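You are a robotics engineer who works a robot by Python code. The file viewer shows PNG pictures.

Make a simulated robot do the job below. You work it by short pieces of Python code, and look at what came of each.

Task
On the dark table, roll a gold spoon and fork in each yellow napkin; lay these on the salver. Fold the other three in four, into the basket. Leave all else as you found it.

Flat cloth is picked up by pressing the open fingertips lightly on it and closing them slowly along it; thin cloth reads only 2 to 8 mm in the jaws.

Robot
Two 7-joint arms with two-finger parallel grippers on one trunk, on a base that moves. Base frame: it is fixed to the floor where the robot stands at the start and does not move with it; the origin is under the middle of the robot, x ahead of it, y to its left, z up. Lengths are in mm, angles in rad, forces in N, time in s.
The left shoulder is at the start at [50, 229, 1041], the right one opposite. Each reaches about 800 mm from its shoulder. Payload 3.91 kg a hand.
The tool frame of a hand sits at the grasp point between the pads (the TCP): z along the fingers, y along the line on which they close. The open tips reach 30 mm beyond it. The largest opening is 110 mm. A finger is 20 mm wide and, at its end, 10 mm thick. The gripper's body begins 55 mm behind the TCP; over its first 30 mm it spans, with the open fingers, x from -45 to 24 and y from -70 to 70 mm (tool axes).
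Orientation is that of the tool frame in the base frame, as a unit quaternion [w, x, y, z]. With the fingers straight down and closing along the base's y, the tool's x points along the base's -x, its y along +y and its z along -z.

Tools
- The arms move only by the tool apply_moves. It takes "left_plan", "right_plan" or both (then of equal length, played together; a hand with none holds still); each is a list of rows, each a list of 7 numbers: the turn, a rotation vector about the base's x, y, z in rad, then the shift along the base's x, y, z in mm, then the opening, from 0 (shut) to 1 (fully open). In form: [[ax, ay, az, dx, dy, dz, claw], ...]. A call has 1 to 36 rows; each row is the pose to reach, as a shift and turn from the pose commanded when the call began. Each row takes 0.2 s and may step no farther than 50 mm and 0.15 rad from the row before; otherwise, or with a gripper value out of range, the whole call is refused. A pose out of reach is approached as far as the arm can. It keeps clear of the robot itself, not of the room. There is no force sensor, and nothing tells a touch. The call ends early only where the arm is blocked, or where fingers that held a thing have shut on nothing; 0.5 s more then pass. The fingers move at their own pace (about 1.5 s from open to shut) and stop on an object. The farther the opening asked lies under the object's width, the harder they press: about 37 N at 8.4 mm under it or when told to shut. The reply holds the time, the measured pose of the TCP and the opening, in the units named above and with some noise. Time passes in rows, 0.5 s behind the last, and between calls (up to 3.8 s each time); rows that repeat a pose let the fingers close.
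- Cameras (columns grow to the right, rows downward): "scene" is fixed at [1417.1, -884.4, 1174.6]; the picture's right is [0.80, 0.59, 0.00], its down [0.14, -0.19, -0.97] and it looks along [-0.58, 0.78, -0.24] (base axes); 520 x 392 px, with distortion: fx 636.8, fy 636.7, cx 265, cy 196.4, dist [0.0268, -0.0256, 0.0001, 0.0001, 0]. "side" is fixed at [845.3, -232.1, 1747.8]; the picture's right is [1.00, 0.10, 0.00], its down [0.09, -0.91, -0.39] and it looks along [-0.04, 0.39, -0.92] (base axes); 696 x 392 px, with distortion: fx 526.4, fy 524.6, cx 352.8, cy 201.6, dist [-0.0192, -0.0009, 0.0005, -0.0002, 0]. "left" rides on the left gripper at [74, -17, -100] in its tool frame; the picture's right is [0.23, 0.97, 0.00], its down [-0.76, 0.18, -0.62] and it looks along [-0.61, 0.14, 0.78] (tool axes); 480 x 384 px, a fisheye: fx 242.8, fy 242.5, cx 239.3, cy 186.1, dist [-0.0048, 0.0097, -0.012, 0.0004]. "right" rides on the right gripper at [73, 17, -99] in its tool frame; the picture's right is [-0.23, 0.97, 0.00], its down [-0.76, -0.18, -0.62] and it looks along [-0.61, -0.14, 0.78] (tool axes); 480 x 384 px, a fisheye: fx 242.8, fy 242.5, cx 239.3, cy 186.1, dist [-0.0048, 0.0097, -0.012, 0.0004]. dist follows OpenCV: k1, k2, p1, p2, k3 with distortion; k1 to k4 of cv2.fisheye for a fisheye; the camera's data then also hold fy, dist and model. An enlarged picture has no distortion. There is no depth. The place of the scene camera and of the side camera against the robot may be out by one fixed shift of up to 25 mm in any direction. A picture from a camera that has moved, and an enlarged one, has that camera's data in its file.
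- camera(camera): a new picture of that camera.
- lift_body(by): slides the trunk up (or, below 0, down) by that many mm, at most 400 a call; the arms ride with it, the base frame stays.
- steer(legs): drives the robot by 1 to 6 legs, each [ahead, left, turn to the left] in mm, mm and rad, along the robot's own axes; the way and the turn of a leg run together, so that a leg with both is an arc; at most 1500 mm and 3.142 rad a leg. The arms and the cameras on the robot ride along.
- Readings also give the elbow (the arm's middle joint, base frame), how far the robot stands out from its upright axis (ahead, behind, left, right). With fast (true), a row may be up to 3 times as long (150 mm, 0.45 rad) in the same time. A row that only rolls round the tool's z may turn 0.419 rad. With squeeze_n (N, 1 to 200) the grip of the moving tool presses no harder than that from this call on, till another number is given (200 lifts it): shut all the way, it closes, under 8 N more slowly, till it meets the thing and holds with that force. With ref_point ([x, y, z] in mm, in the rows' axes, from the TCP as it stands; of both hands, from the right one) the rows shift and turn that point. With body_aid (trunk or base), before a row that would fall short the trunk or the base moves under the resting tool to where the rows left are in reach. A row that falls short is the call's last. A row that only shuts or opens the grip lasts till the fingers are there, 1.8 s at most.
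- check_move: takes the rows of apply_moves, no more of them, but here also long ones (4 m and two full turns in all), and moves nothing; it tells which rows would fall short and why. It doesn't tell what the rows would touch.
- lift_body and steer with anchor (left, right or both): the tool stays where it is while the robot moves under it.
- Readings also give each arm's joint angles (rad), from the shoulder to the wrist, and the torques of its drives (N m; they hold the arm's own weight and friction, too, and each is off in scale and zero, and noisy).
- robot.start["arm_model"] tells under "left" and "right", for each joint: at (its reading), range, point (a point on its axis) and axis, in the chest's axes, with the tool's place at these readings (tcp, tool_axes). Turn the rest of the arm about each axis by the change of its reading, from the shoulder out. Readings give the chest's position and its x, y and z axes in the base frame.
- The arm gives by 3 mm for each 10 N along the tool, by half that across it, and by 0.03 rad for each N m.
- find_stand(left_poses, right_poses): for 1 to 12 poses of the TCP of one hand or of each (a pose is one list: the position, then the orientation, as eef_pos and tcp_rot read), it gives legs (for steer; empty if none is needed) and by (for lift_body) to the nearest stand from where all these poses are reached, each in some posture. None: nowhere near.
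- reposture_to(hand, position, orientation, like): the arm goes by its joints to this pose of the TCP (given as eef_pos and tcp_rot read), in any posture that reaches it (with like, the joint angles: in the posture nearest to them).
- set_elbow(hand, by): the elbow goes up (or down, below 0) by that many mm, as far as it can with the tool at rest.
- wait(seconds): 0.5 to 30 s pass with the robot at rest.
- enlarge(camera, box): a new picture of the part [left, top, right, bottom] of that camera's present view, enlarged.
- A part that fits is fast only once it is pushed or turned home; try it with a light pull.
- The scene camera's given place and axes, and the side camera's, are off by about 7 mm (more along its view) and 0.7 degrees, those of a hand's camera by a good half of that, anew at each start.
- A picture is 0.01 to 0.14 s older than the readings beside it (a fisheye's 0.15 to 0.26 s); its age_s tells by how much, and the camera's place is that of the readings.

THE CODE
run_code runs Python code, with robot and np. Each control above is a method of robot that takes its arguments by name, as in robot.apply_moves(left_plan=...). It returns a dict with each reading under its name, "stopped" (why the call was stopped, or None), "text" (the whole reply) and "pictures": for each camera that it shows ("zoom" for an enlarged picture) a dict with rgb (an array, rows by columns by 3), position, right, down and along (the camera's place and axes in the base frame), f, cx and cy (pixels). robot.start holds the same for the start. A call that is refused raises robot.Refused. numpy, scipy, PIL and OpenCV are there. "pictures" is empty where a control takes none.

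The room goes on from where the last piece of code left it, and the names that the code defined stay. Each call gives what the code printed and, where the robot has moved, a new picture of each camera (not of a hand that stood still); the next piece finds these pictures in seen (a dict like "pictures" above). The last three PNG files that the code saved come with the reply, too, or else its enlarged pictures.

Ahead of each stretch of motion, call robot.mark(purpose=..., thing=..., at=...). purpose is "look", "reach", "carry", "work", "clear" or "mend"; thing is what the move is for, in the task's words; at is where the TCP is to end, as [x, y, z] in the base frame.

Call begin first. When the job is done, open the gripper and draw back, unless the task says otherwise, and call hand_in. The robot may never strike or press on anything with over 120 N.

Request:
begin()

```text
The code runs in /workdir/runs/start0.
time: 0.0
left_eef_pos: [486.1, 243.4, 991.6]
left_tcp_rot: [0.004, -0.001, 1.0, -0.001]
left_grip_width: 110.1
left_joint angles: [2.025, 0.799, -1.773, 1.585, 1.881, -1.686, 0.775]
left_joint torques: [10.36, 0.42, 3.56, -1.31, -0.01, 0.19, -0.05]
left_elbow: [259.1, 437.0, 1139.0]
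right_eef_pos: [387.8, -159.6, 1014.9]
right_tcp_rot: [0.001, 0.0, 1.0, -0.004]
right_grip_width: 110.1
right_joint angles: [2.056, 0.754, -1.611, 1.925, -1.141, 1.724, -1.944]
right_joint torques: [12.98, -1.9, 6.56, -2.07, 0.0, -0.01, -0.05]
right_elbow: [262.1, -427.2, 1152.1]
trunk travel left (down, up): [-261.0, 242.0]
robot x, y, heading: [1.3, -0.6, 0.002]
stands out: [530.0, 300.0, 500.0, 480.0]
chest position: [0.1, 0.1, 1041.5]
chest axes: [[1.0, 0.0, 0.0], [0.0, 1.0, 0.0], [0.0, 0.0, 1.0]]
at 0 s; pictures: scene, right, left, side
```

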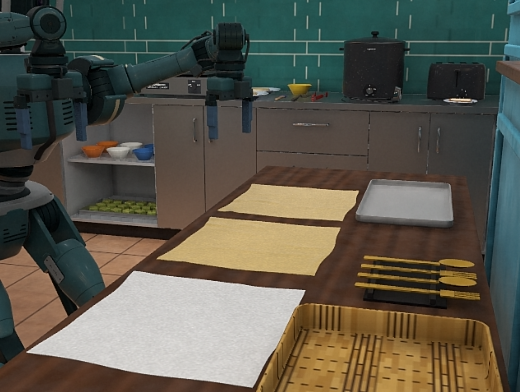

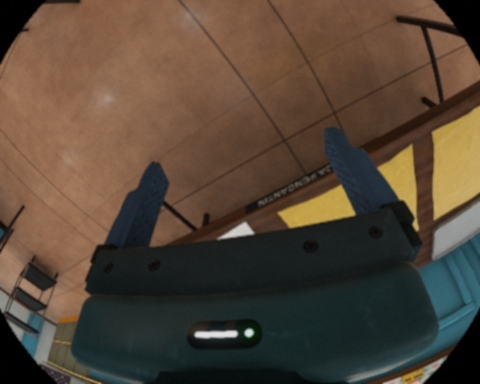

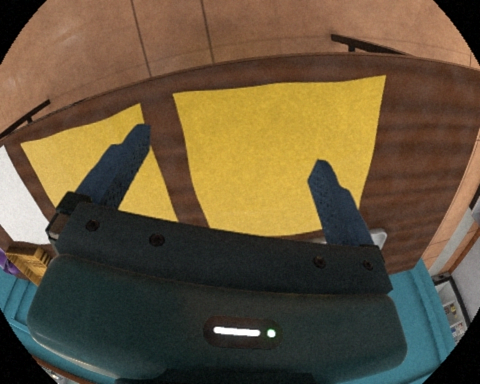

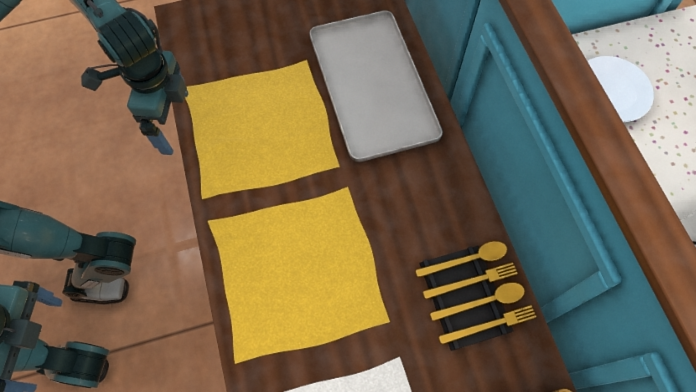

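```python
print(robot.start.keys())
for k,v in robot.start.items():
    if k not in('pictures','text'): print(k, v)
for k,p in robot.start['pictures'].items():
    print(k,{a:(b if a!='rgb' else b.shape) for a,b in p.items()})
from PIL import Image
for k in ['scene','side']:
    im=Image.fromarray(robot.start['pictures'][k]['rgb']); im.resize((im.width*2,im.height*2),Image.LANCZOS).save(k+'.png')
```

```text
dict_keys(['stopped', 'text', 'time', 'left_eef_pos', 'left_tcp_rot', 'left_grip_width', 'left_joint angles', 'left_joint torques', 'left_elbow', 'right_eef_pos', 'right_tcp_rot', 'right_grip_width', 'right_joint angles', 'right_joint torques', 'right_elbow', 'trunk travel left (down, up)', 'robot x, y, heading', 'stands out', 'chest position', 'chest axes', 'pictures', 'arm_model'])
stopped None
time 0.0
left_eef_pos [486.1, 243.4, 991.6]
left_tcp_rot [0.004, -0.001, 1.0, -0.001]
left_grip_width 110.1
left_joint angles [2.025, 0.799, -1.773, 1.585, 1.881, -1.686, 0.775]
left_joint torques [10.36, 0.42, 3.56, -1.31, -0.01, 0.19, -0.05]
left_elbow [259.1, 437.0, 1139.0]
right_eef_pos [387.8, -159.6, 1014.9]
right_tcp_rot [0.001, 0.0, 1.0, -0.004]
right_grip_width 110.1
right_joint angles [2.056, 0.754, -1.611, 1.925, -1.141, 1.724, -1.944]
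right_joint torques [12.98, -1.9, 6.56, -2.07, 0.0, -0.01, -0.05]
right_elbow [262.1, -427.2, 1152.1]
trunk travel left (down, up) [-261.0, 242.0]
robot x, y, heading [1.3, -0.6, 0.002]
stands out [530.0, 300.0, 500.0, 480.0]
chest position [0.1, 0.1, 1041.5]
chest axes [[1.0, 0.0, 0.0], [0.0, 1.0, 0.0], [0.0, 0.0, 1.0]]
arm_model {'left': {'at': [2.02476, 0.79866, -1.77395, 1.58441, 1.88129, -1.68581, 0.7744], 'range': [[-1.15192, 2.96706], [-0.40143, 2.56563], [-2.56563, 2.56563], [0.03491, 2.51327], [-2.86234, 2.86234], [-2.00713, 2.00713], [-3.00197, 3.00197]], 'point': [[50.0, 164.6, 0.0], [50.0, 229.0, 0.0], [108.3, 295.6, 28.5], [258.8, 437.4, 97.4], [339.7, 385.0, 115.2], [484.7, 243.7, 140.1], [485.1, 243.6, 85.2]], 'axis': [[0.0, -1.0, 0.0], [-0.4385, 0.0, 0.8987], [-0.627, -0.7164, -0.3059], [0.2995, 0.1408, -0.9436], [-0.7105, 0.693, -0.1221], [-0.6978, -0.7163, -0.0047], [-0.0085, 0.0018, 1.0]], 'slides': [False, False, False, False, False, False, False], 'tcp': [486.3, 243.3, -49.8], 'tool_axes': [[-1.0, -0.002, -0.0085], [-0.002, 1.0, -0.0018], [0.0085, -0.0018, -1.0]]}, 'right': {'at': [2.0553, 0.75398, -1.61129, 1.9251, -1.14057, 1.72456, -1.94499], 'range': [[-1.15192, 2.96706], [-0.40143, 2.56563], [-2.56563, 2.56563], [0.03491, 2.51327], [-2.86234, 2.86234], [-2.00713, 2.00713], [-3.00197, 3.00197]], 'point': [[50.0, -164.6, 0.0], [50.0, -229.0, 0.0], [110.0, -292.7, 31.6], [262.5, -426.6, 110.9], [313.6, -346.0, 133.4], [387.4, -158.2, 163.5], [387.5, -158.6, 108.5]], 'axis': [[0.0, -1.0, 0.0], [0.4658, 0.0, -0.8849], [0.6451, -0.6845, 0.3395], [-0.4409, 0.0295, 0.8971], [0.3615, 0.9206, 0.1475], [-0.9305, 0.3662, -0.0045], [0.0021, -0.007, -1.0]], 'slides': [False, False, False, False, False, False, False], 'tcp': [387.7, -159.6, -26.5], 'tool_axes':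 [[-1.0, 0.0007, -0.0021], [0.0008, 1.0, -0.007], [0.0021, -0.007, -1.0]]}}
scene {'position': array([1417.1, -884.4, 1174.6]), 'right': array([0.8043, 0.5943, 0.    ]), 'down': array([ 0.1427, -0.1931, -0.9707]), 'along': array([-0.5769,  0.7807, -0.2401]), 'f': 636.8, 'cx': 265.0, 'cy': 196.4, 'fy': 636.7, 'dist': array([ 0.0268, -0.0256,  0.0001,  0.0001,  0.    ]), 'model': 'radial', 'age_s': 0.102, 'rgb': (392, 520, 3)}
right {'position': array([ 315.8, -142. , 1113.2]), 'right': array([ 0.2266,  0.974 , -0.0054]), 'down': array([ 0.7608, -0.1735,  0.6254]), 'along': array([ 0.6082, -0.1459, -0.7803]), 'f': 242.8, 'cx': 239.3, 'cy': 186.1, 'fy': 242.5, 'dist': array([-0.0048,  0.0097, -0.012 ,  0.0004]), 'model': 'fisheye', 'age_s': 0.195, 'rgb': (384, 480, 3)}
left {'position': array([ 412. ,  226.5, 1091.6]), 'right': array([-0.2306,  0.9731, -0.0026]), 'down': array([0.7561, 0.1809, 0.6291]), 'along': array([ 0.6126,  0.143 , -0.7774]), 'f': 242.8, 'cx': 239.3, 'cy': 186.1, 'fy': 242.5, 'dist': array([-0.0048,  0.0097, -0.012 ,  0.0004]), 'model': 'fisheye', 'age_s': 0.164, 'rgb': (384, 480, 3)}
side {'position': array([ 845.3, -232.1, 1747.8]), 'right': array([0.9955, 0.0952, 0.    ]), 'down': array([ 0.0875, -0.9147, -0.3944]), 'along': array([-0.0376,  0.3927, -0.9189]), 'f': 526.4, 'cx': 352.8, 'cy': 201.6, 'fy': 524.6, 'dist': array([-0.0192, -0.0009,  0.0005, -0.0002,  0.    ]), 'model': 'radial', 'age_s': 0.086, 'rgb': (392, 696, 3)}
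at 0 s; pictures: scene.png, side.png
```

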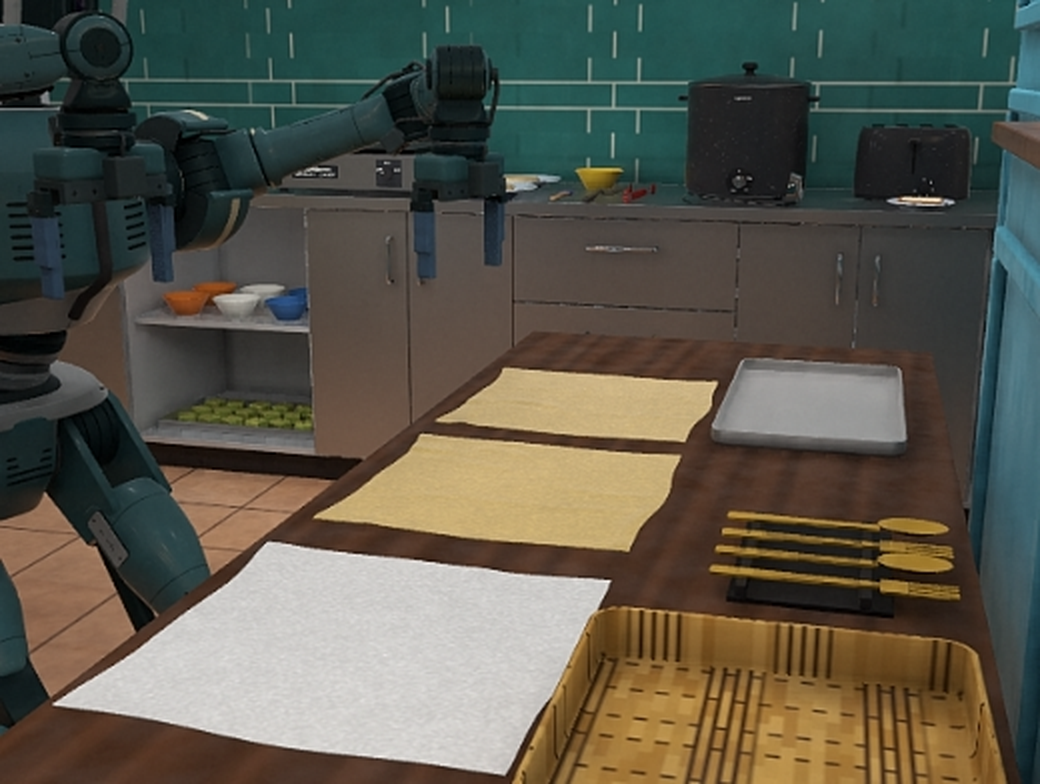

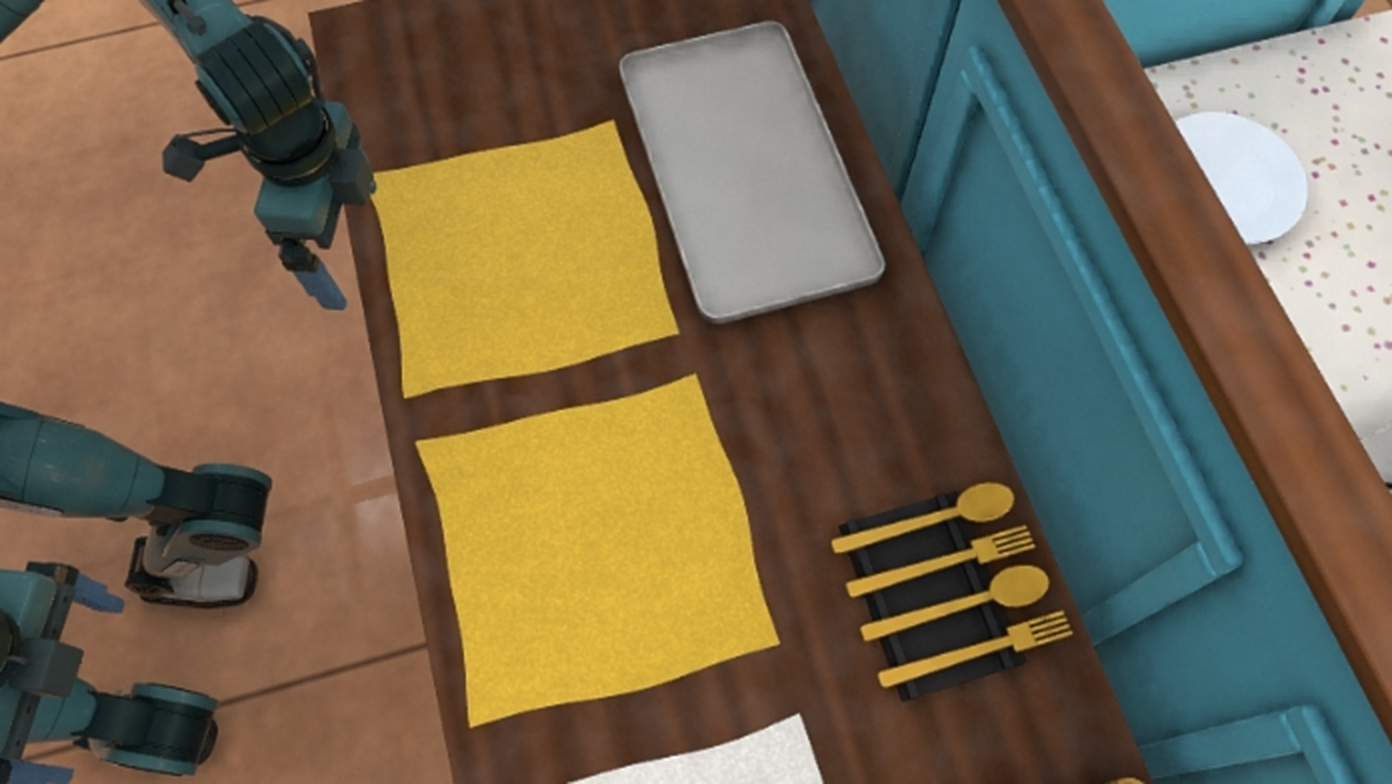

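```python
import cv2
from PIL import Image, ImageDraw
from scipy.spatial.transform import Rotation as Rot
np.set_printoptions(precision=1,suppress=True,linewidth=160)
def K(p): return np.array([[p['f'],0,p['cx']],[0,p.get('fy',p['f']),p['cy']],[0,0,1.]])
def Rc(p): return np.array([p['right'],p['down'],p['along']],float)
def ray(p,uv):
    uv=np.array(uv,float).reshape(-1,1,2)
    m=p.get('model'); d=p.get('dist')
    if m=='fisheye': n=cv2.fisheye.undistortPoints(uv,K(p),np.array(d,float).reshape(4,1)).reshape(-1,2)
    elif d is not None: n=cv2.undistortPoints(uv,K(p),np.array(d,float)).reshape(-1,2)
    else: n=cv2.undistortPoints(uv,K(p),None).reshape(-1,2)
    v=np.c_[n,np.ones(len(n))]@Rc(p)
    return v/np.linalg.norm(v,axis=1,keepdims=True)
def onz(p,uv,z):
    v=ray(p,uv); o=np.array(p['position'],float)
    r=o+v*((z-o[2])/v[:,2])[:,None]
    return r[0] if np.ndim(uv)==1 else r
def proj(p,X):
    X=np.array(X,float).reshape(-1,3); c=(X-np.array(p['position']))@Rc(p).T
    m=p.get('model'); d=p.get('dist')
    if m=='fisheye':
        r=np.hypot(c[:,0],c[:,1]); th=np.arctan2(r,c[:,2]); td=th*(1+d[0]*th**2+d[1]*th**4+d[2]*th**6+d[3]*th**8)
        td=np.where(th>1.45,50,td)
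        x=c[:,0]/np.maximum(r,1e-9)*td; y=c[:,1]/np.maximum(r,1e-9)*td
    else:
        x=c[:,0]/c[:,2]; y=c[:,1]/c[:,2]
        if d is not None:
            r2=x*x+y*y; k=1+d[0]*r2+d[1]*r2**2+d[4]*r2**3
            x,y=x*k+2*d[2]*x*y+d[3]*(r2+2*x*x), y*k+d[2]*(r2+2*y*y)+2*d[3]*x*y
            x=np.where((c[:,2]<=0)|(r2>1.2),50,x)
    return np.c_[x*p['f']+p['cx'],y*p.get('fy',p['f'])+p['cy']]
def tri(obs):
    A=np.zeros((3,3));b=np.zeros(3);L=[]
    for p,uv in obs:
        v=ray(p,uv)[0];M=np.eye(3)-np.outer(v,v);A+=M;b+=M@np.array(p['position']);L.append((M,np.array(p['position'])))
    X=np.linalg.solve(A,b)
    return X,np.array([np.linalg.norm(M@(X-o)) for M,o in L])
S0=robot.start['pictures']
sc,sd,lf,rt=S0['scene'],S0['side'],S0['left'],S0['right']
pts={'A_nl':None,'A_fl':((718,381),(614,121)),'A_fr':((685,442),(679,334)),'A_nr':((436,420),(404,398)),
'B_nl':((421,433),(415,441)),'B_fl':((682,455),(696,373)),'B_fr':((629,551),(780,644)),'B_nr':((314,517),(470,726)),'W_fl':((611,580),(800,714))}
for k,v in pts.items():
    if v: print(k,*tri([(sc,(np.array(v[0])+.5)/2-.5),(sd,(np.array(v[1])+.5)/2-.5)]))
for k in ['left','right']:
    im=Image.fromarray(S0[k]['rgb']); im.resize((im.width*3,im.height*3),Image.LANCZOS).save(k+'.png')
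```

```text
A_fl [677.  504.7 804.3] [5.2 5.2]
A_fr [776.  249.4 801. ] [4.9 4.9]
A_nr [515.4 151.5 805.3] [4.4 4.4]
B_nl [533.5 107.8 803.2] [2.9 2.9]
B_fl [797.  207.6 800.6] [4.4 4.4]
B_fr [897.4 -51.7 799.5] [3.5 3.5]
B_nr [ 634.2 -148.6  801.8] [2.8 2.8]
W_fl [ 918.7 -110.8  798.9] [3.2 3.2]
at 0 s; pictures: left.png, right.png
```

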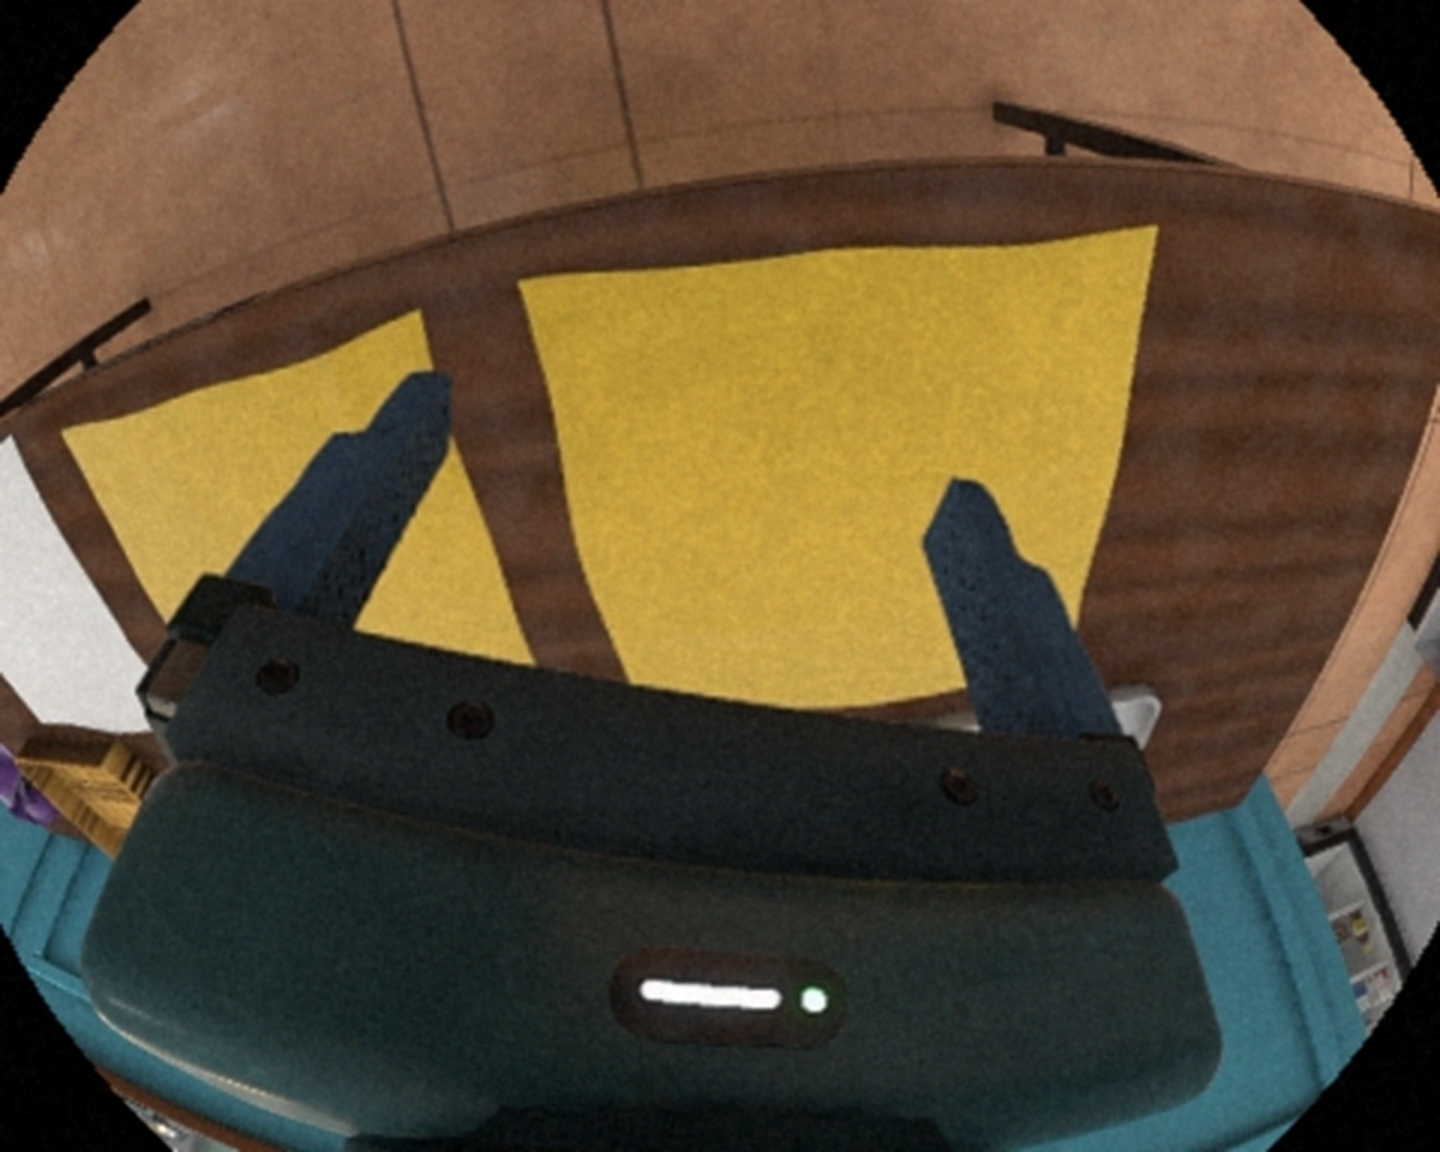

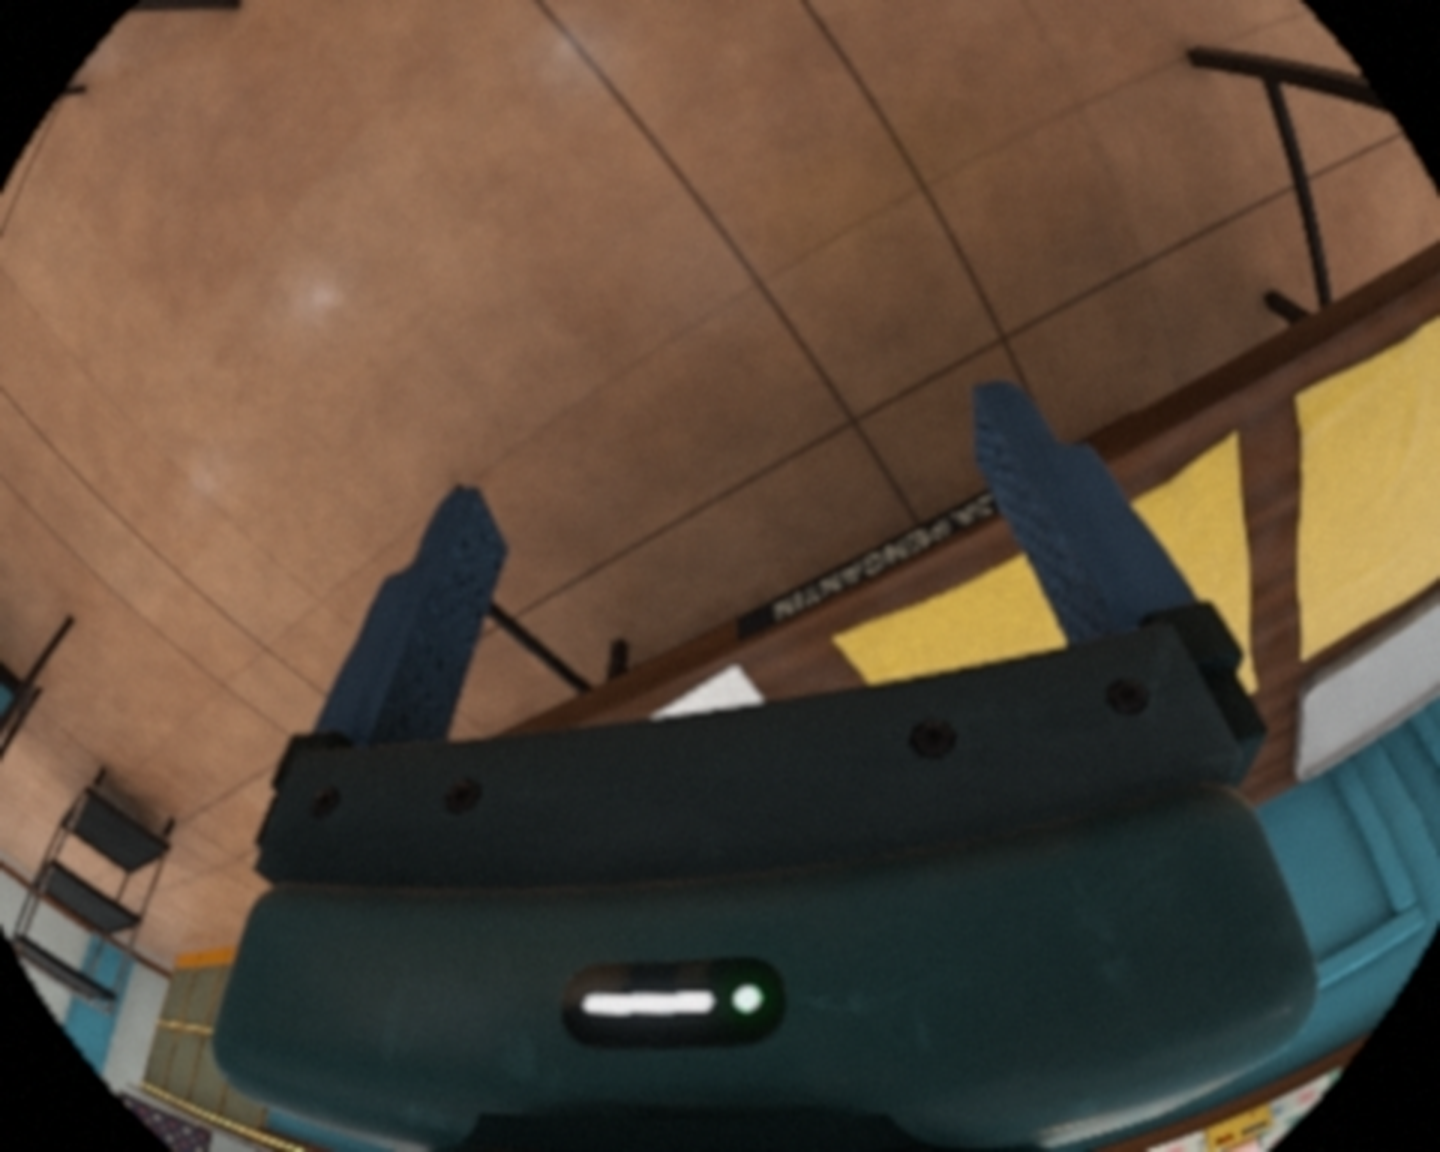

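```python
r=robot.enlarge(camera='left',box=[0,190,90,310])
r2=robot.enlarge(camera='scene',box=[240,240,520,392])
r3=robot.enlarge(camera='side',box=[390,220,570,370])
print(r['text'])
```

```text
0.93 times; it has an f, cx and cy of its own
at 0 s; pictures: 002_zoom.png, 003_zoom.png, 004_zoom.png
```

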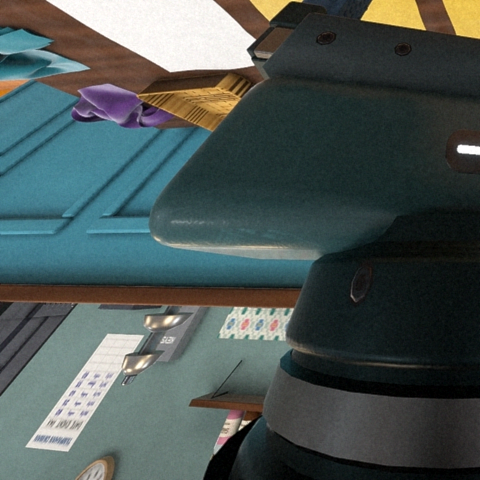

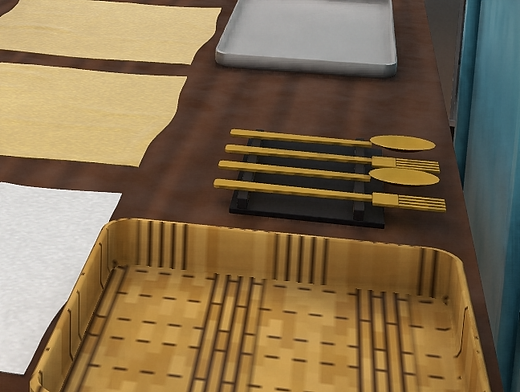

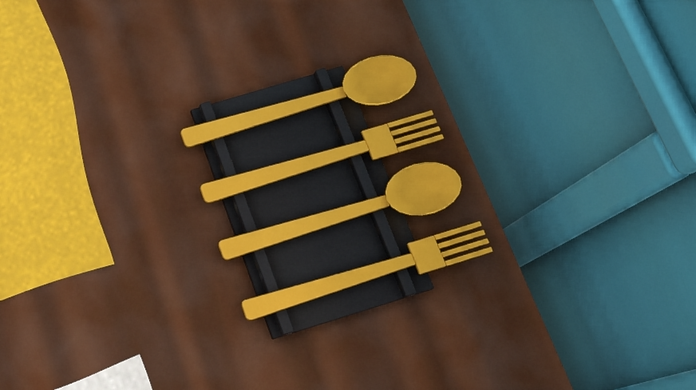

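```python
r=robot.enlarge(camera='left',box=[0,215,26,285]); z1=r['pictures']['zoom']
print({a:(b if a!='rgb' else b.shape) for a,b in z1.items()})
r=robot.enlarge(camera='left',box=[0,140,30,230]); z2=r['pictures']['zoom']
print({a:(b if a!='rgb' else b.shape) for a,b in z2.items()})
Image.fromarray(z1['rgb']).resize((z1['rgb'].shape[1]*2,z1['rgb'].shape[0]*2)).save('z1.png')
Image.fromarray(z2['rgb']).resize((z2['rgb'].shape[1]*2,z2['rgb'].shape[0]*2)).save('z2.png')
def ortho(p,x0,x1,y0,y1,z=800,s=1.0,grid=100):
    xs=np.arange(x1,x0,-1/s); ys=np.arange(y1,y0,-1/s)
    X,Y=np.meshgrid(xs,ys,indexing='ij')
    uv=proj(p,np.c_[X.ravel(),Y.ravel(),np.full(X.size,z)]).reshape(*X.shape,2).astype(np.float32)
    im=cv2.remap(p['rgb'],uv[...,0],uv[...,1],cv2.INTER_CUBIC)
    im=Image.fromarray(im);d=ImageDraw.Draw(im)
    if grid:
        for x in range(int(np.ceil(x0/grid))*grid,int(x1),grid): d.line([(0,(x1-x)*s),(im.width,(x1-x)*s)],fill=(0,255,255),width=1); d.text((2,(x1-x)*s),str(x),fill=(255,255,255))
        for y in range(int(np.ceil(y0/grid))*grid,int(y1),grid): d.line([((y1-y)*s,0),((y1-y)*s,im.height)],fill=(0,255,255),width=1); d.text(((y1-y)*s,2),str(y),fill=(255,255,255))
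    return im
ims=[ortho(p,300,1400,-800,800,s=.6) for p in (sd,sc)]
W=Image.new('RGB',(ims[0].width,ims[0].height*2)); W.paste(ims[0],(0,0)); W.paste(ims[1],(0,ims[0].height)); W.save('map.png')
```

```text
{'position': array([ 412. ,  226.5, 1091.6]), 'right': array([-0.2,  1. , -0. ]), 'down': array([0.8, 0.2, 0.6]), 'along': array([ 0.6,  0.1, -0.8]), 'f': 878.6, 'cx': 1532.9, 'cy': -145.8, 'age_s': 0.164, 'rgb': (480, 480, 3)}
{'position': array([ 412. ,  226.5, 1091.6]), 'right': array([-0.2,  1. , -0. ]), 'down': array([0.8, 0.2, 0.6]), 'along': array([ 0.6,  0.1, -0.8]), 'f': 813.9, 'cx': 1354.5, 'cy': 245.9, 'age_s': 0.164, 'rgb': (480, 480, 3)}
at 0 s; pictures: z1.png, z2.png, map.png
```

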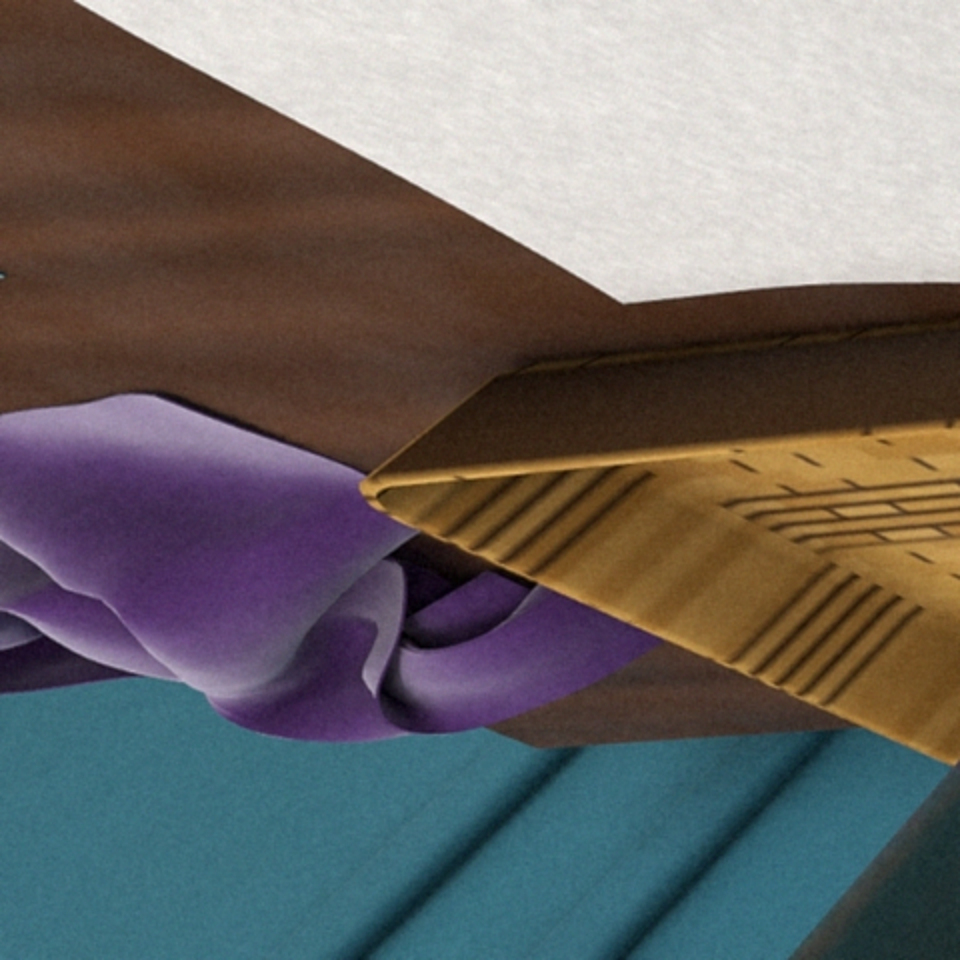

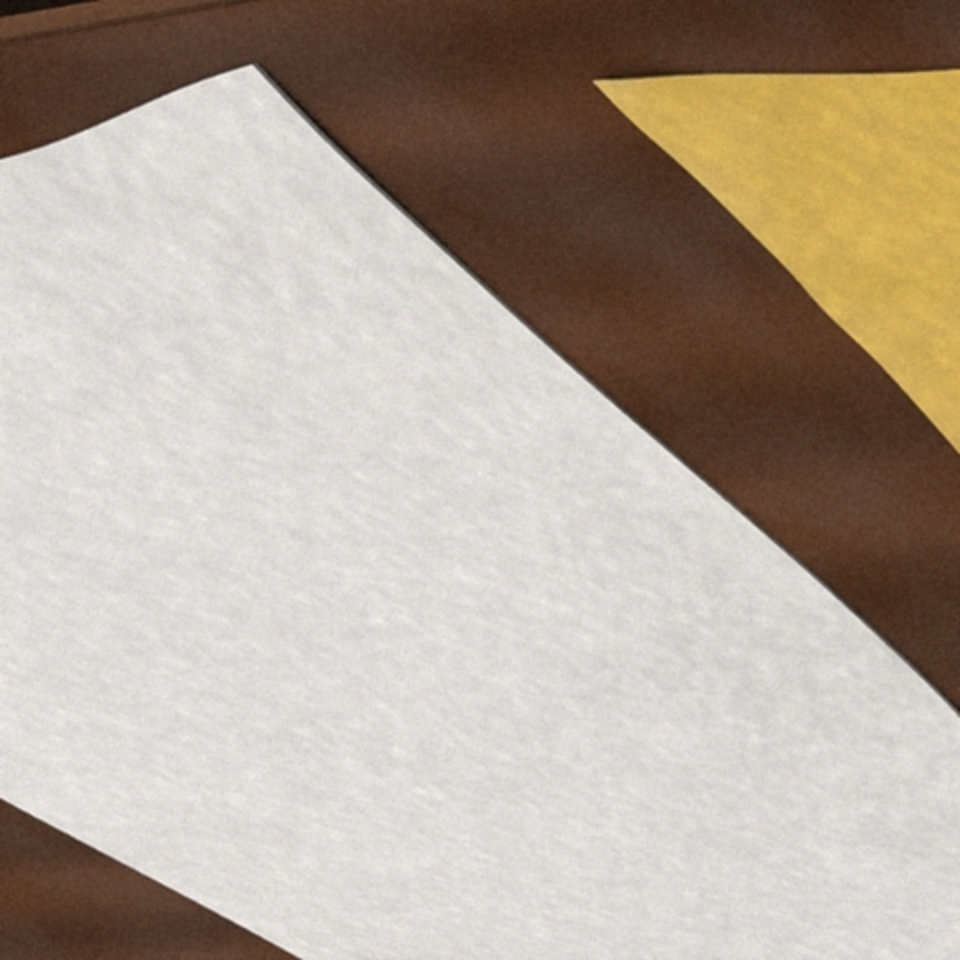

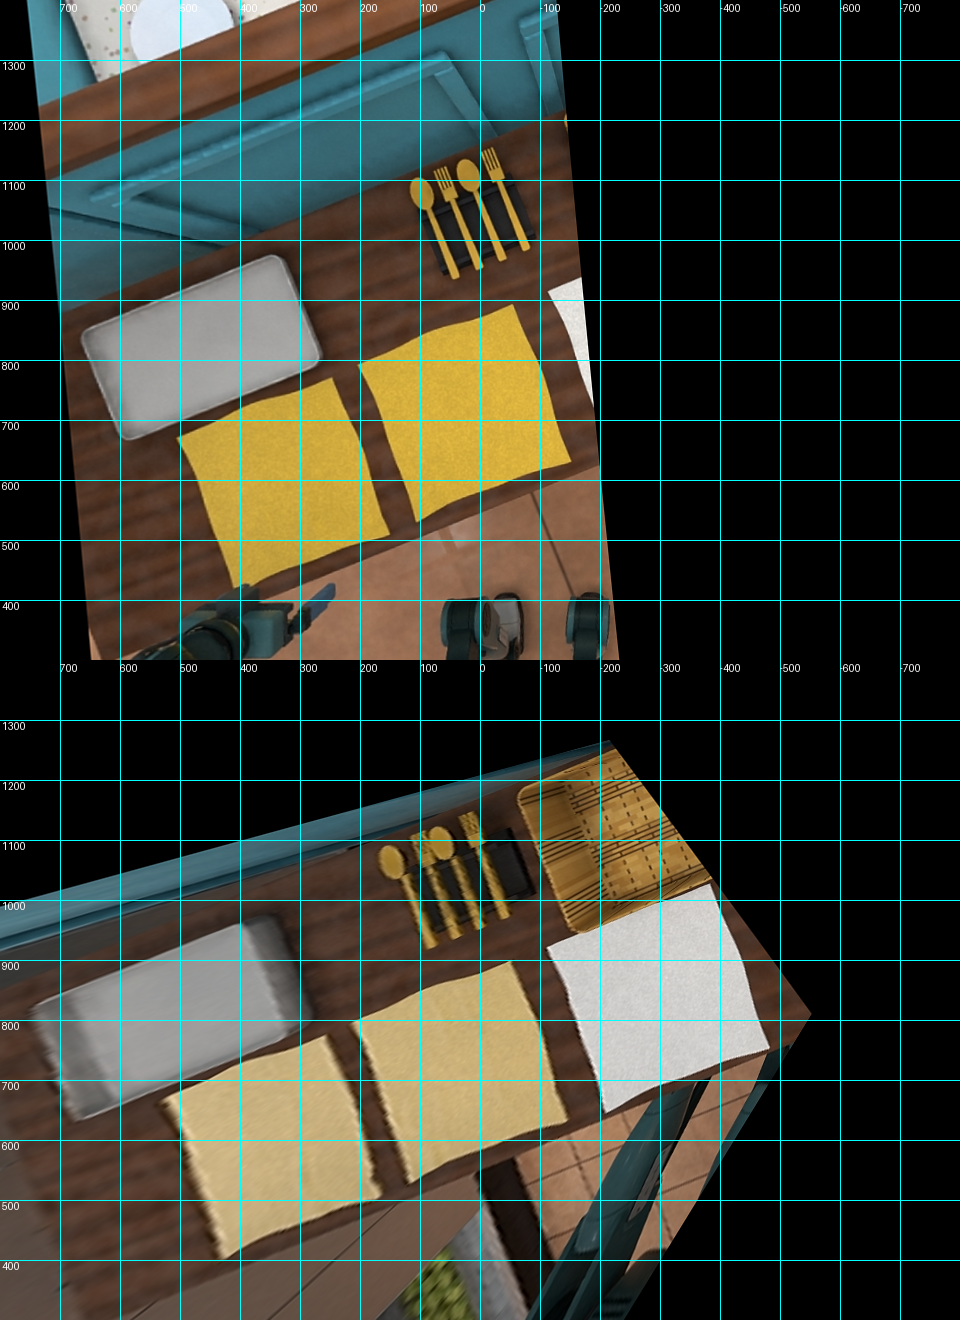

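```python
r=robot.enlarge(camera='left',box=[0,190,40,310]); z3=r['pictures']['zoom']
print({a:(b if a!='rgb' else b.shape) for a,b in z3.items()})
Image.fromarray(z3['rgb']).resize((z3['rgb'].shape[1]*2,z3['rgb'].shape[0]*2)).save('z1.png')
r=robot.enlarge(camera='left',box=[0,190,90,310]); z4=r['pictures']['zoom']
ortho(z3,600,1500,-1200,-100,s=.8).save('z2.png')
ortho(z4,600,1500,-1200,-100,s=.8).save('z3.png')
```

```text
{'position': array([ 412. ,  226.5, 1091.6]), 'right': array([-0.2,  1. , -0. ]), 'down': array([0.8, 0.2, 0.6]), 'along': array([ 0.6,  0.1, -0.8]), 'f': 226.0, 'cx': 484.5, 'cy': -4.9, 'age_s': 0.164, 'rgb': (480, 480, 3)}
at 0 s; pictures: z1.png, z2.png, z3.png
```

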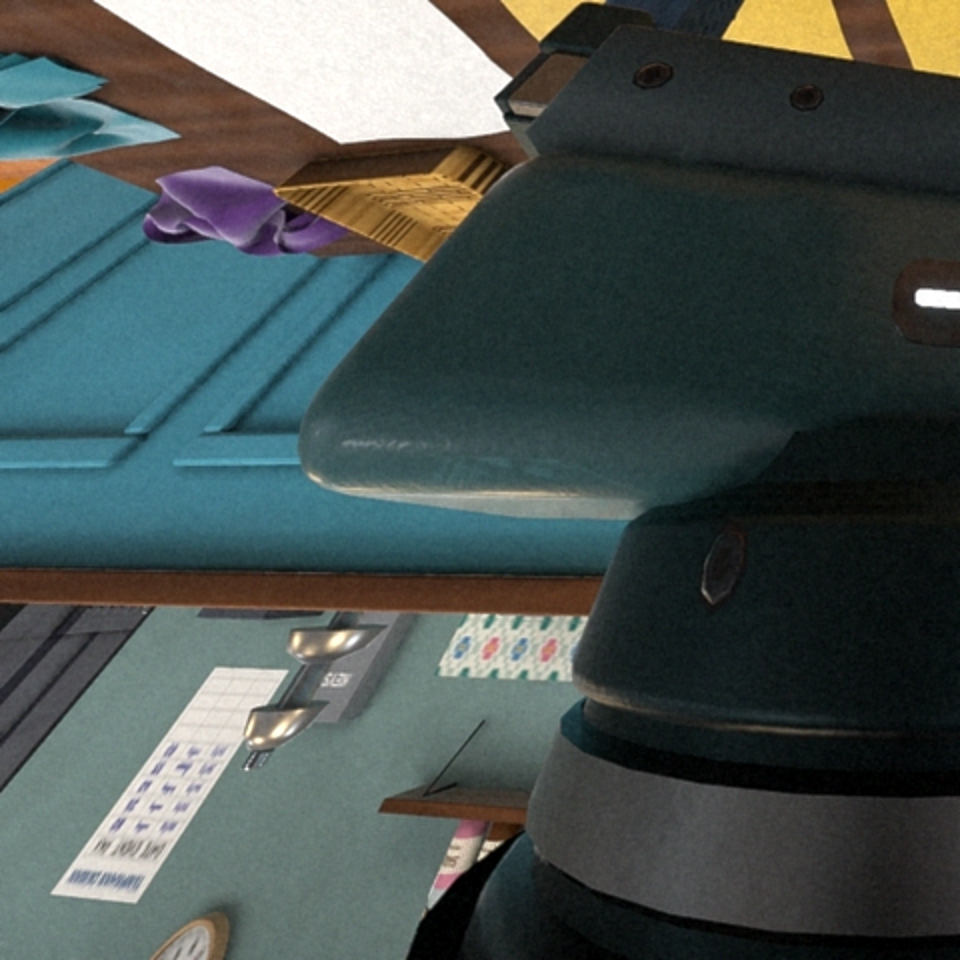

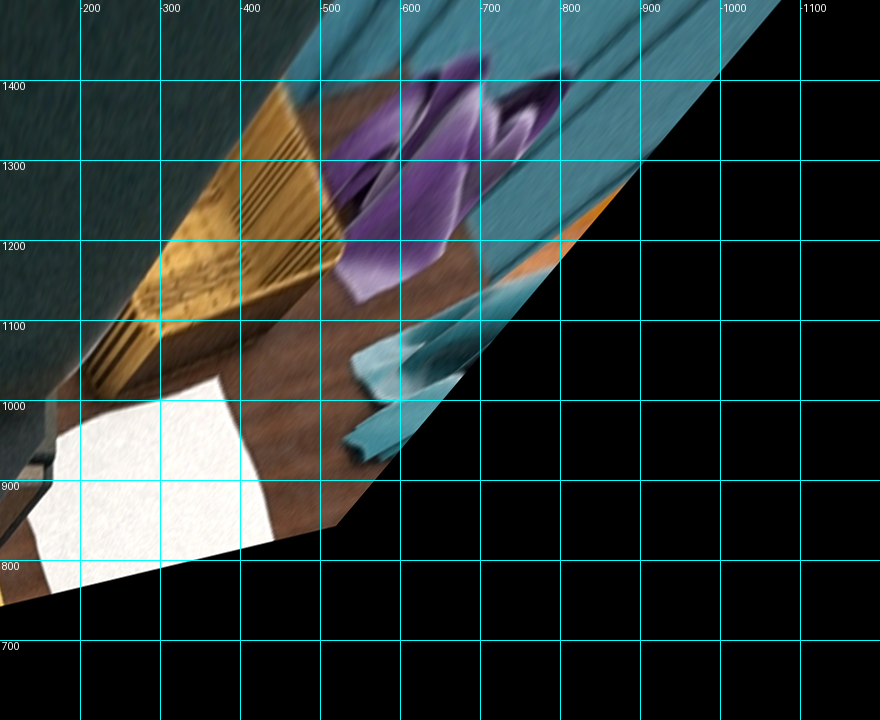

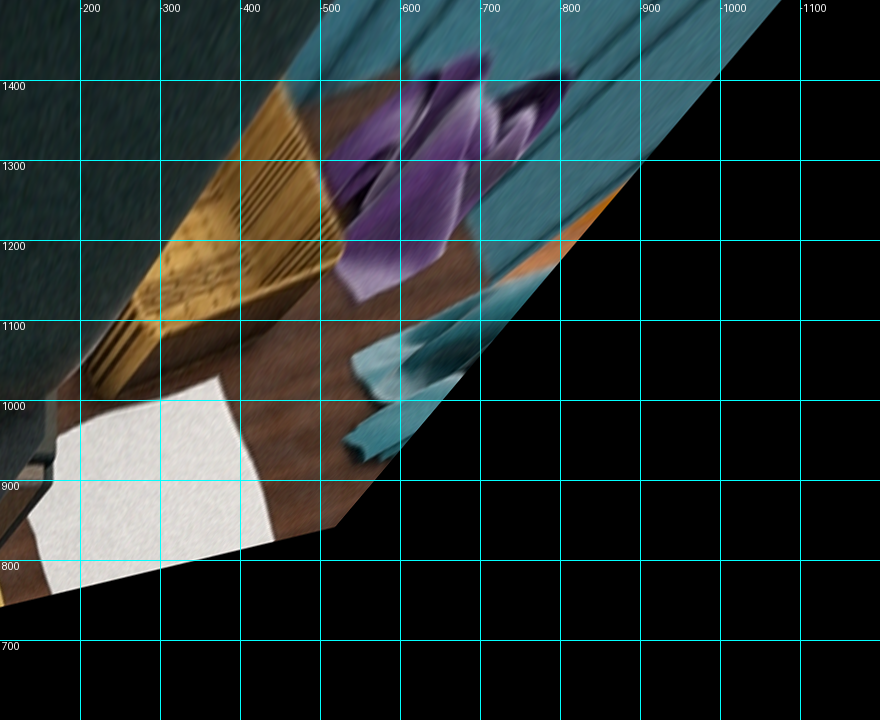

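```python
import os,glob
def zoom_at(cam,X,half,p=None):
    p=p or CUR[cam]
    uv=proj(p,X)[0]; H,W=p['rgb'].shape[:2]
    b=[int(max(0,uv[0]-half)),int(max(0,uv[1]-half)),int(min(W,uv[0]+half)),int(min(H,uv[1]+half))]
    return robot.enlarge(camera=cam,box=b)['pictures']['zoom']
CUR=dict(S0)
def mask_col(rgb,name):
    h=cv2.cvtColor(cv2.GaussianBlur(rgb,(0,0),1.0),cv2.COLOR_RGB2HSV).astype(int)
    H,S,V=h[...,0],h[...,1],h[...,2]
    if name=='yellow': return ((H>=17)&(H<=35)&(S>70)&(V>125)).astype(np.uint8)
    if name=='white': return ((S<45)&(V>140)).astype(np.uint8)
def corner_px(z,X,cen,name):
    m=mask_col(z['rgb'],name); uv=proj(z,X)[0]
    q=proj(z,np.array(X)+(np.array(cen)-X)/np.linalg.norm(np.array(cen)-X)*20)[0]
    n,lab=cv2.connectedComponents(m)
    l=lab[int(np.clip(q[1],0,m.shape[0]-1)),int(np.clip(q[0],0,m.shape[1]-1))]
    if l==0: return None
    yy,xx=np.nonzero(lab==l); P=onz(z,np.c_[xx,yy],X[2])
    d=(np.array(X)-cen); i=np.argmax(P@d)
    return np.array([xx[i],yy[i]],float)
C0={'A_nl':[420,410,801],'A_fl':[677,505,801],'A_fr':[776,249,801],'A_nr':[515,151,801],'B_nl':[533,108,801],'B_fl':[797,207,801],'B_fr':[897,-52,801],'B_nr':[634,-149,801],'W_nl':[645,-208,801],'W_fl':[919,-111,801]}
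cen={'A':np.array([597,330,801.]),'B':np.array([715,29,801.]),'W':np.array([835,-295,801.])}
vis={'left':['A_nl','A_nr','B_nl','B_nr','W_nl'],'right':['A_nr','B_nl','B_nr','W_nl','A_fr'],'side':['A_fl','A_fr','A_nr','B_nl','B_fl','B_fr','B_nr','W_fl'],'scene':['A_nl','A_fl','A_fr','A_nr','B_nl','B_fl','B_fr','B_nr','W_nl','W_fl']}
OB={}
for cam,ks in vis.items():
    for k in ks:
        X=np.array(C0[k],float)
        z=zoom_at(cam,X,35 if cam in('side','scene') else 25)
        c=corner_px(z,X,cen[k[0]],'white' if k[0]=='W' else 'yellow')
        if c is not None: OB[(cam,k)]=(z,c); print(cam,k,c,onz(z,c,801))
for k in C0:
    if ('left',k) in OB and ('right',k) in OB: print('LR',k,*tri([OB[('left',k)],OB[('right',k)]]))
    if ('side',k) in OB and ('scene',k) in OB: print('SS',k,*tri([OB[('side',k)],OB[('scene',k)]]))
```

```text
left A_nl [287. 257.] [413.6 424.2 801. ]
left A_nr [348. 292.] [515.9 164.7 801. ]
left B_nl [347. 296.] [535.7 121.1 801. ]
left B_nr [281. 277.] [ 637.9 -137.4  801. ]
left W_nl [129. 264.] [ 648.1 -198.7  801. ]
right A_nr [219. 264.] [515.8 155.7 801. ]
right B_nl [225. 263.] [535.  110.8 801. ]
right B_nr [254. 240.] [ 635.4 -146.2  801. ]
right W_nl [244. 244.] [ 646.6 -208.4  801. ]
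right A_fr [210. 224.] [773.7 248.7 801. ]
side A_fl [339. 200.] [671.3 504.4 801. ]
side A_fr [340. 204.] [772.7 246.6 801. ]
side A_nr [336. 200.] [510.8 150.  801. ]
side B_nl [346. 205.] [531.5 105.5 801. ]
side B_fl [341. 205.] [793.5 203.3 801. ]
side B_fr [340. 206.] [894.2 -54.7 801. ]
side B_nr [342. 222.] [ 632.6 -152.   801. ]
side W_fl [340. 205.] [ 915.7 -113.3  801. ]
scene A_nl [261. 189.] [409.3 422.1 801. ]
scene A_fl [274. 193.] [673.2 521.5 801. ]
scene A_fr [277. 196.] [779.1 252.7 801. ]
scene A_nr [273. 192.] [510.8 162.1 801. ]
scene B_nl [274. 195.] [534.2 112.2 801. ]
scene B_fl [271. 198.] [799.1 209.4 801. ]
scene B_fr [278. 206.] [902.9 -54.  801. ]
scene B_nr [272. 201.] [ 637.1 -148.8  801. ]
scene W_nl [262. 206.] [ 649.4 -212.6  801. ]
scene W_fl [271. 207.] [ 923.7 -113.5  801. ]
SS A_fl [675.7 506.2 803.2] [5.1 5.1]
SS A_fr [776.1 249.5 800.4] [4.3 4.3]
LR A_nr [519.6 162.8 793.5] [0.9 0.9]
SS A_nr [514.8 151.4 803.9] [4. 4.]
LR B_nl [540.2 117.7 792.3] [0.8 0.8]
SS B_nl [534.3 107.2 802.1] [3.2 3.2]
SS B_fl [796.7 205.9 800.7] [3.9 3.9]
SS B_fr [897.4 -52.1 798.6] [3.7 3.7]
LR B_nr [ 643.3 -146.3  793.6] [0.3 0.3]
SS B_nr [ 634.6 -150.1  801. ] [2.7 2.7]
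LR W_nl [ 654.4 -209.9  793.5] [0.2 0.2]
SS W_fl [ 918.4 -111.2  798.5] [3.2 3.2]
at 0 s; pictures: 034_zoom.png, 035_zoom.png, 036_zoom.png
```

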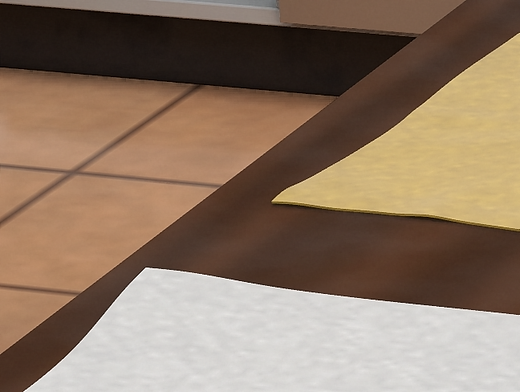

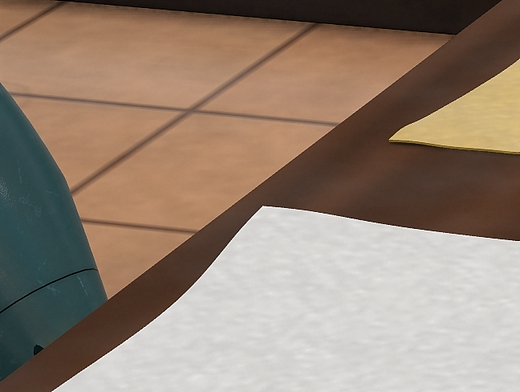

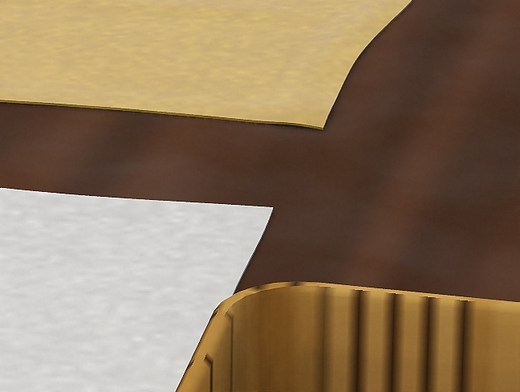

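```python
e=onz(sd,np.array([[311,12],[365,310],[398,490],[425,640],[451,780]])/2-.25,799); print(e)
d=e[0]-e[-1]; TH=np.arctan2(d[1],d[0])-np.pi/2; print('heading',np.degrees(TH))
U=np.array([np.cos(TH),np.sin(TH),0]); V=np.array([-np.sin(TH),np.cos(TH),0]); Z=np.array([0,0,1.])
print(e@U, e@V)
O=U*(e@U).mean()
def T(u,v,z): return O+U*u+V*v+Z*z
def toT(X): X=np.array(X,float)-O; return np.stack([X@U,X@V,X[...,2]],-1)
print('O',O)
for k in C0:
    if ('side',k) in OB: print(k,toT(onz(*OB[('side',k)],801)))
def orthoT(p,u0,u1,v0,v1,z=800,s=1.0,grid=50,marks=None):
    us=np.arange(u1,u0,-1/s); vs=np.arange(v1,v0,-1/s)
    A,B=np.meshgrid(us,vs,indexing='ij')
    X=O+A.reshape(-1,1)*U+B.reshape(-1,1)*V+Z*z
    uv=proj(p,X).reshape(*A.shape,2).astype(np.float32)
    im=Image.fromarray(cv2.remap(p['rgb'],uv[...,0],uv[...,1],cv2.INTER_CUBIC));d=ImageDraw.Draw(im,'RGBA')
    if grid:
        for x in range(int(np.ceil(u0/grid))*grid,int(u1)+1,grid): d.line([(0,(u1-x)*s),(im.width,(u1-x)*s)],fill=(0,255,255,90),width=1); d.text((2,(u1-x)*s),str(x),fill=(255,255,255))
        for y in range(int(np.ceil(v0/grid))*grid,int(v1)+1,grid): d.line([((v1-y)*s,0),((v1-y)*s,im.height)],fill=(0,255,255,90),width=1); d.text(((v1-y)*s+2,2),str(y),fill=(255,255,255))
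    for m in (marks or []):
        x,y=(v1-m[1])*s,(u1-m[0])*s; d.ellipse([x-3,y-3,x+3,y+3],outline=(255,0,0))
    return im
orthoT(sd,-50,600,-500,560,z=801,s=1.3).save('a.png')
zc=robot.enlarge(camera='side',box=[400,230,560,360])['pictures']['zoom']
zs=robot.enlarge(camera='scene',box=[345,235,495,325])['pictures']['zoom']
Image.fromarray(zc['rgb']).resize((zc['rgb'].shape[1]*2,zc['rgb'].shape[0]*2),Image.LANCZOS).save('b.png')
Image.fromarray(zs['rgb']).resize((zs['rgb'].shape[1]*2,zs['rgb'].shape[0]*2),Image.LANCZOS).save('c.png')
```

```text
[[ 296.1  630.   799. ]
 [ 449.4  244.4  799. ]
 [ 524.    56.6  799. ]
 [ 577.8  -80.7  799. ]
 [ 623.4 -195.8  799. ]]
heading 21.620785793015934
[507.4 507.9 508.  507.4 507.4] [ 476.6   61.6 -140.5 -287.9 -411.8]
O [471.9 187.    0. ]
A_fl [302.3 221.6 801. ]
A_fr [301.6 -55.5 801. ]
A_nr [ 22.5 -48.7 801. ]
B_nl [ 25.4 -97.8 801. ]
B_fl [ 305.  -103.3  801. ]
B_fr [ 303.5 -380.4  801. ]
B_nr [  24.4 -374.4  801. ]
W_fl [ 301.9 -442.8  801. ]
at 0 s; pictures: a.png, b.png, c.png
```

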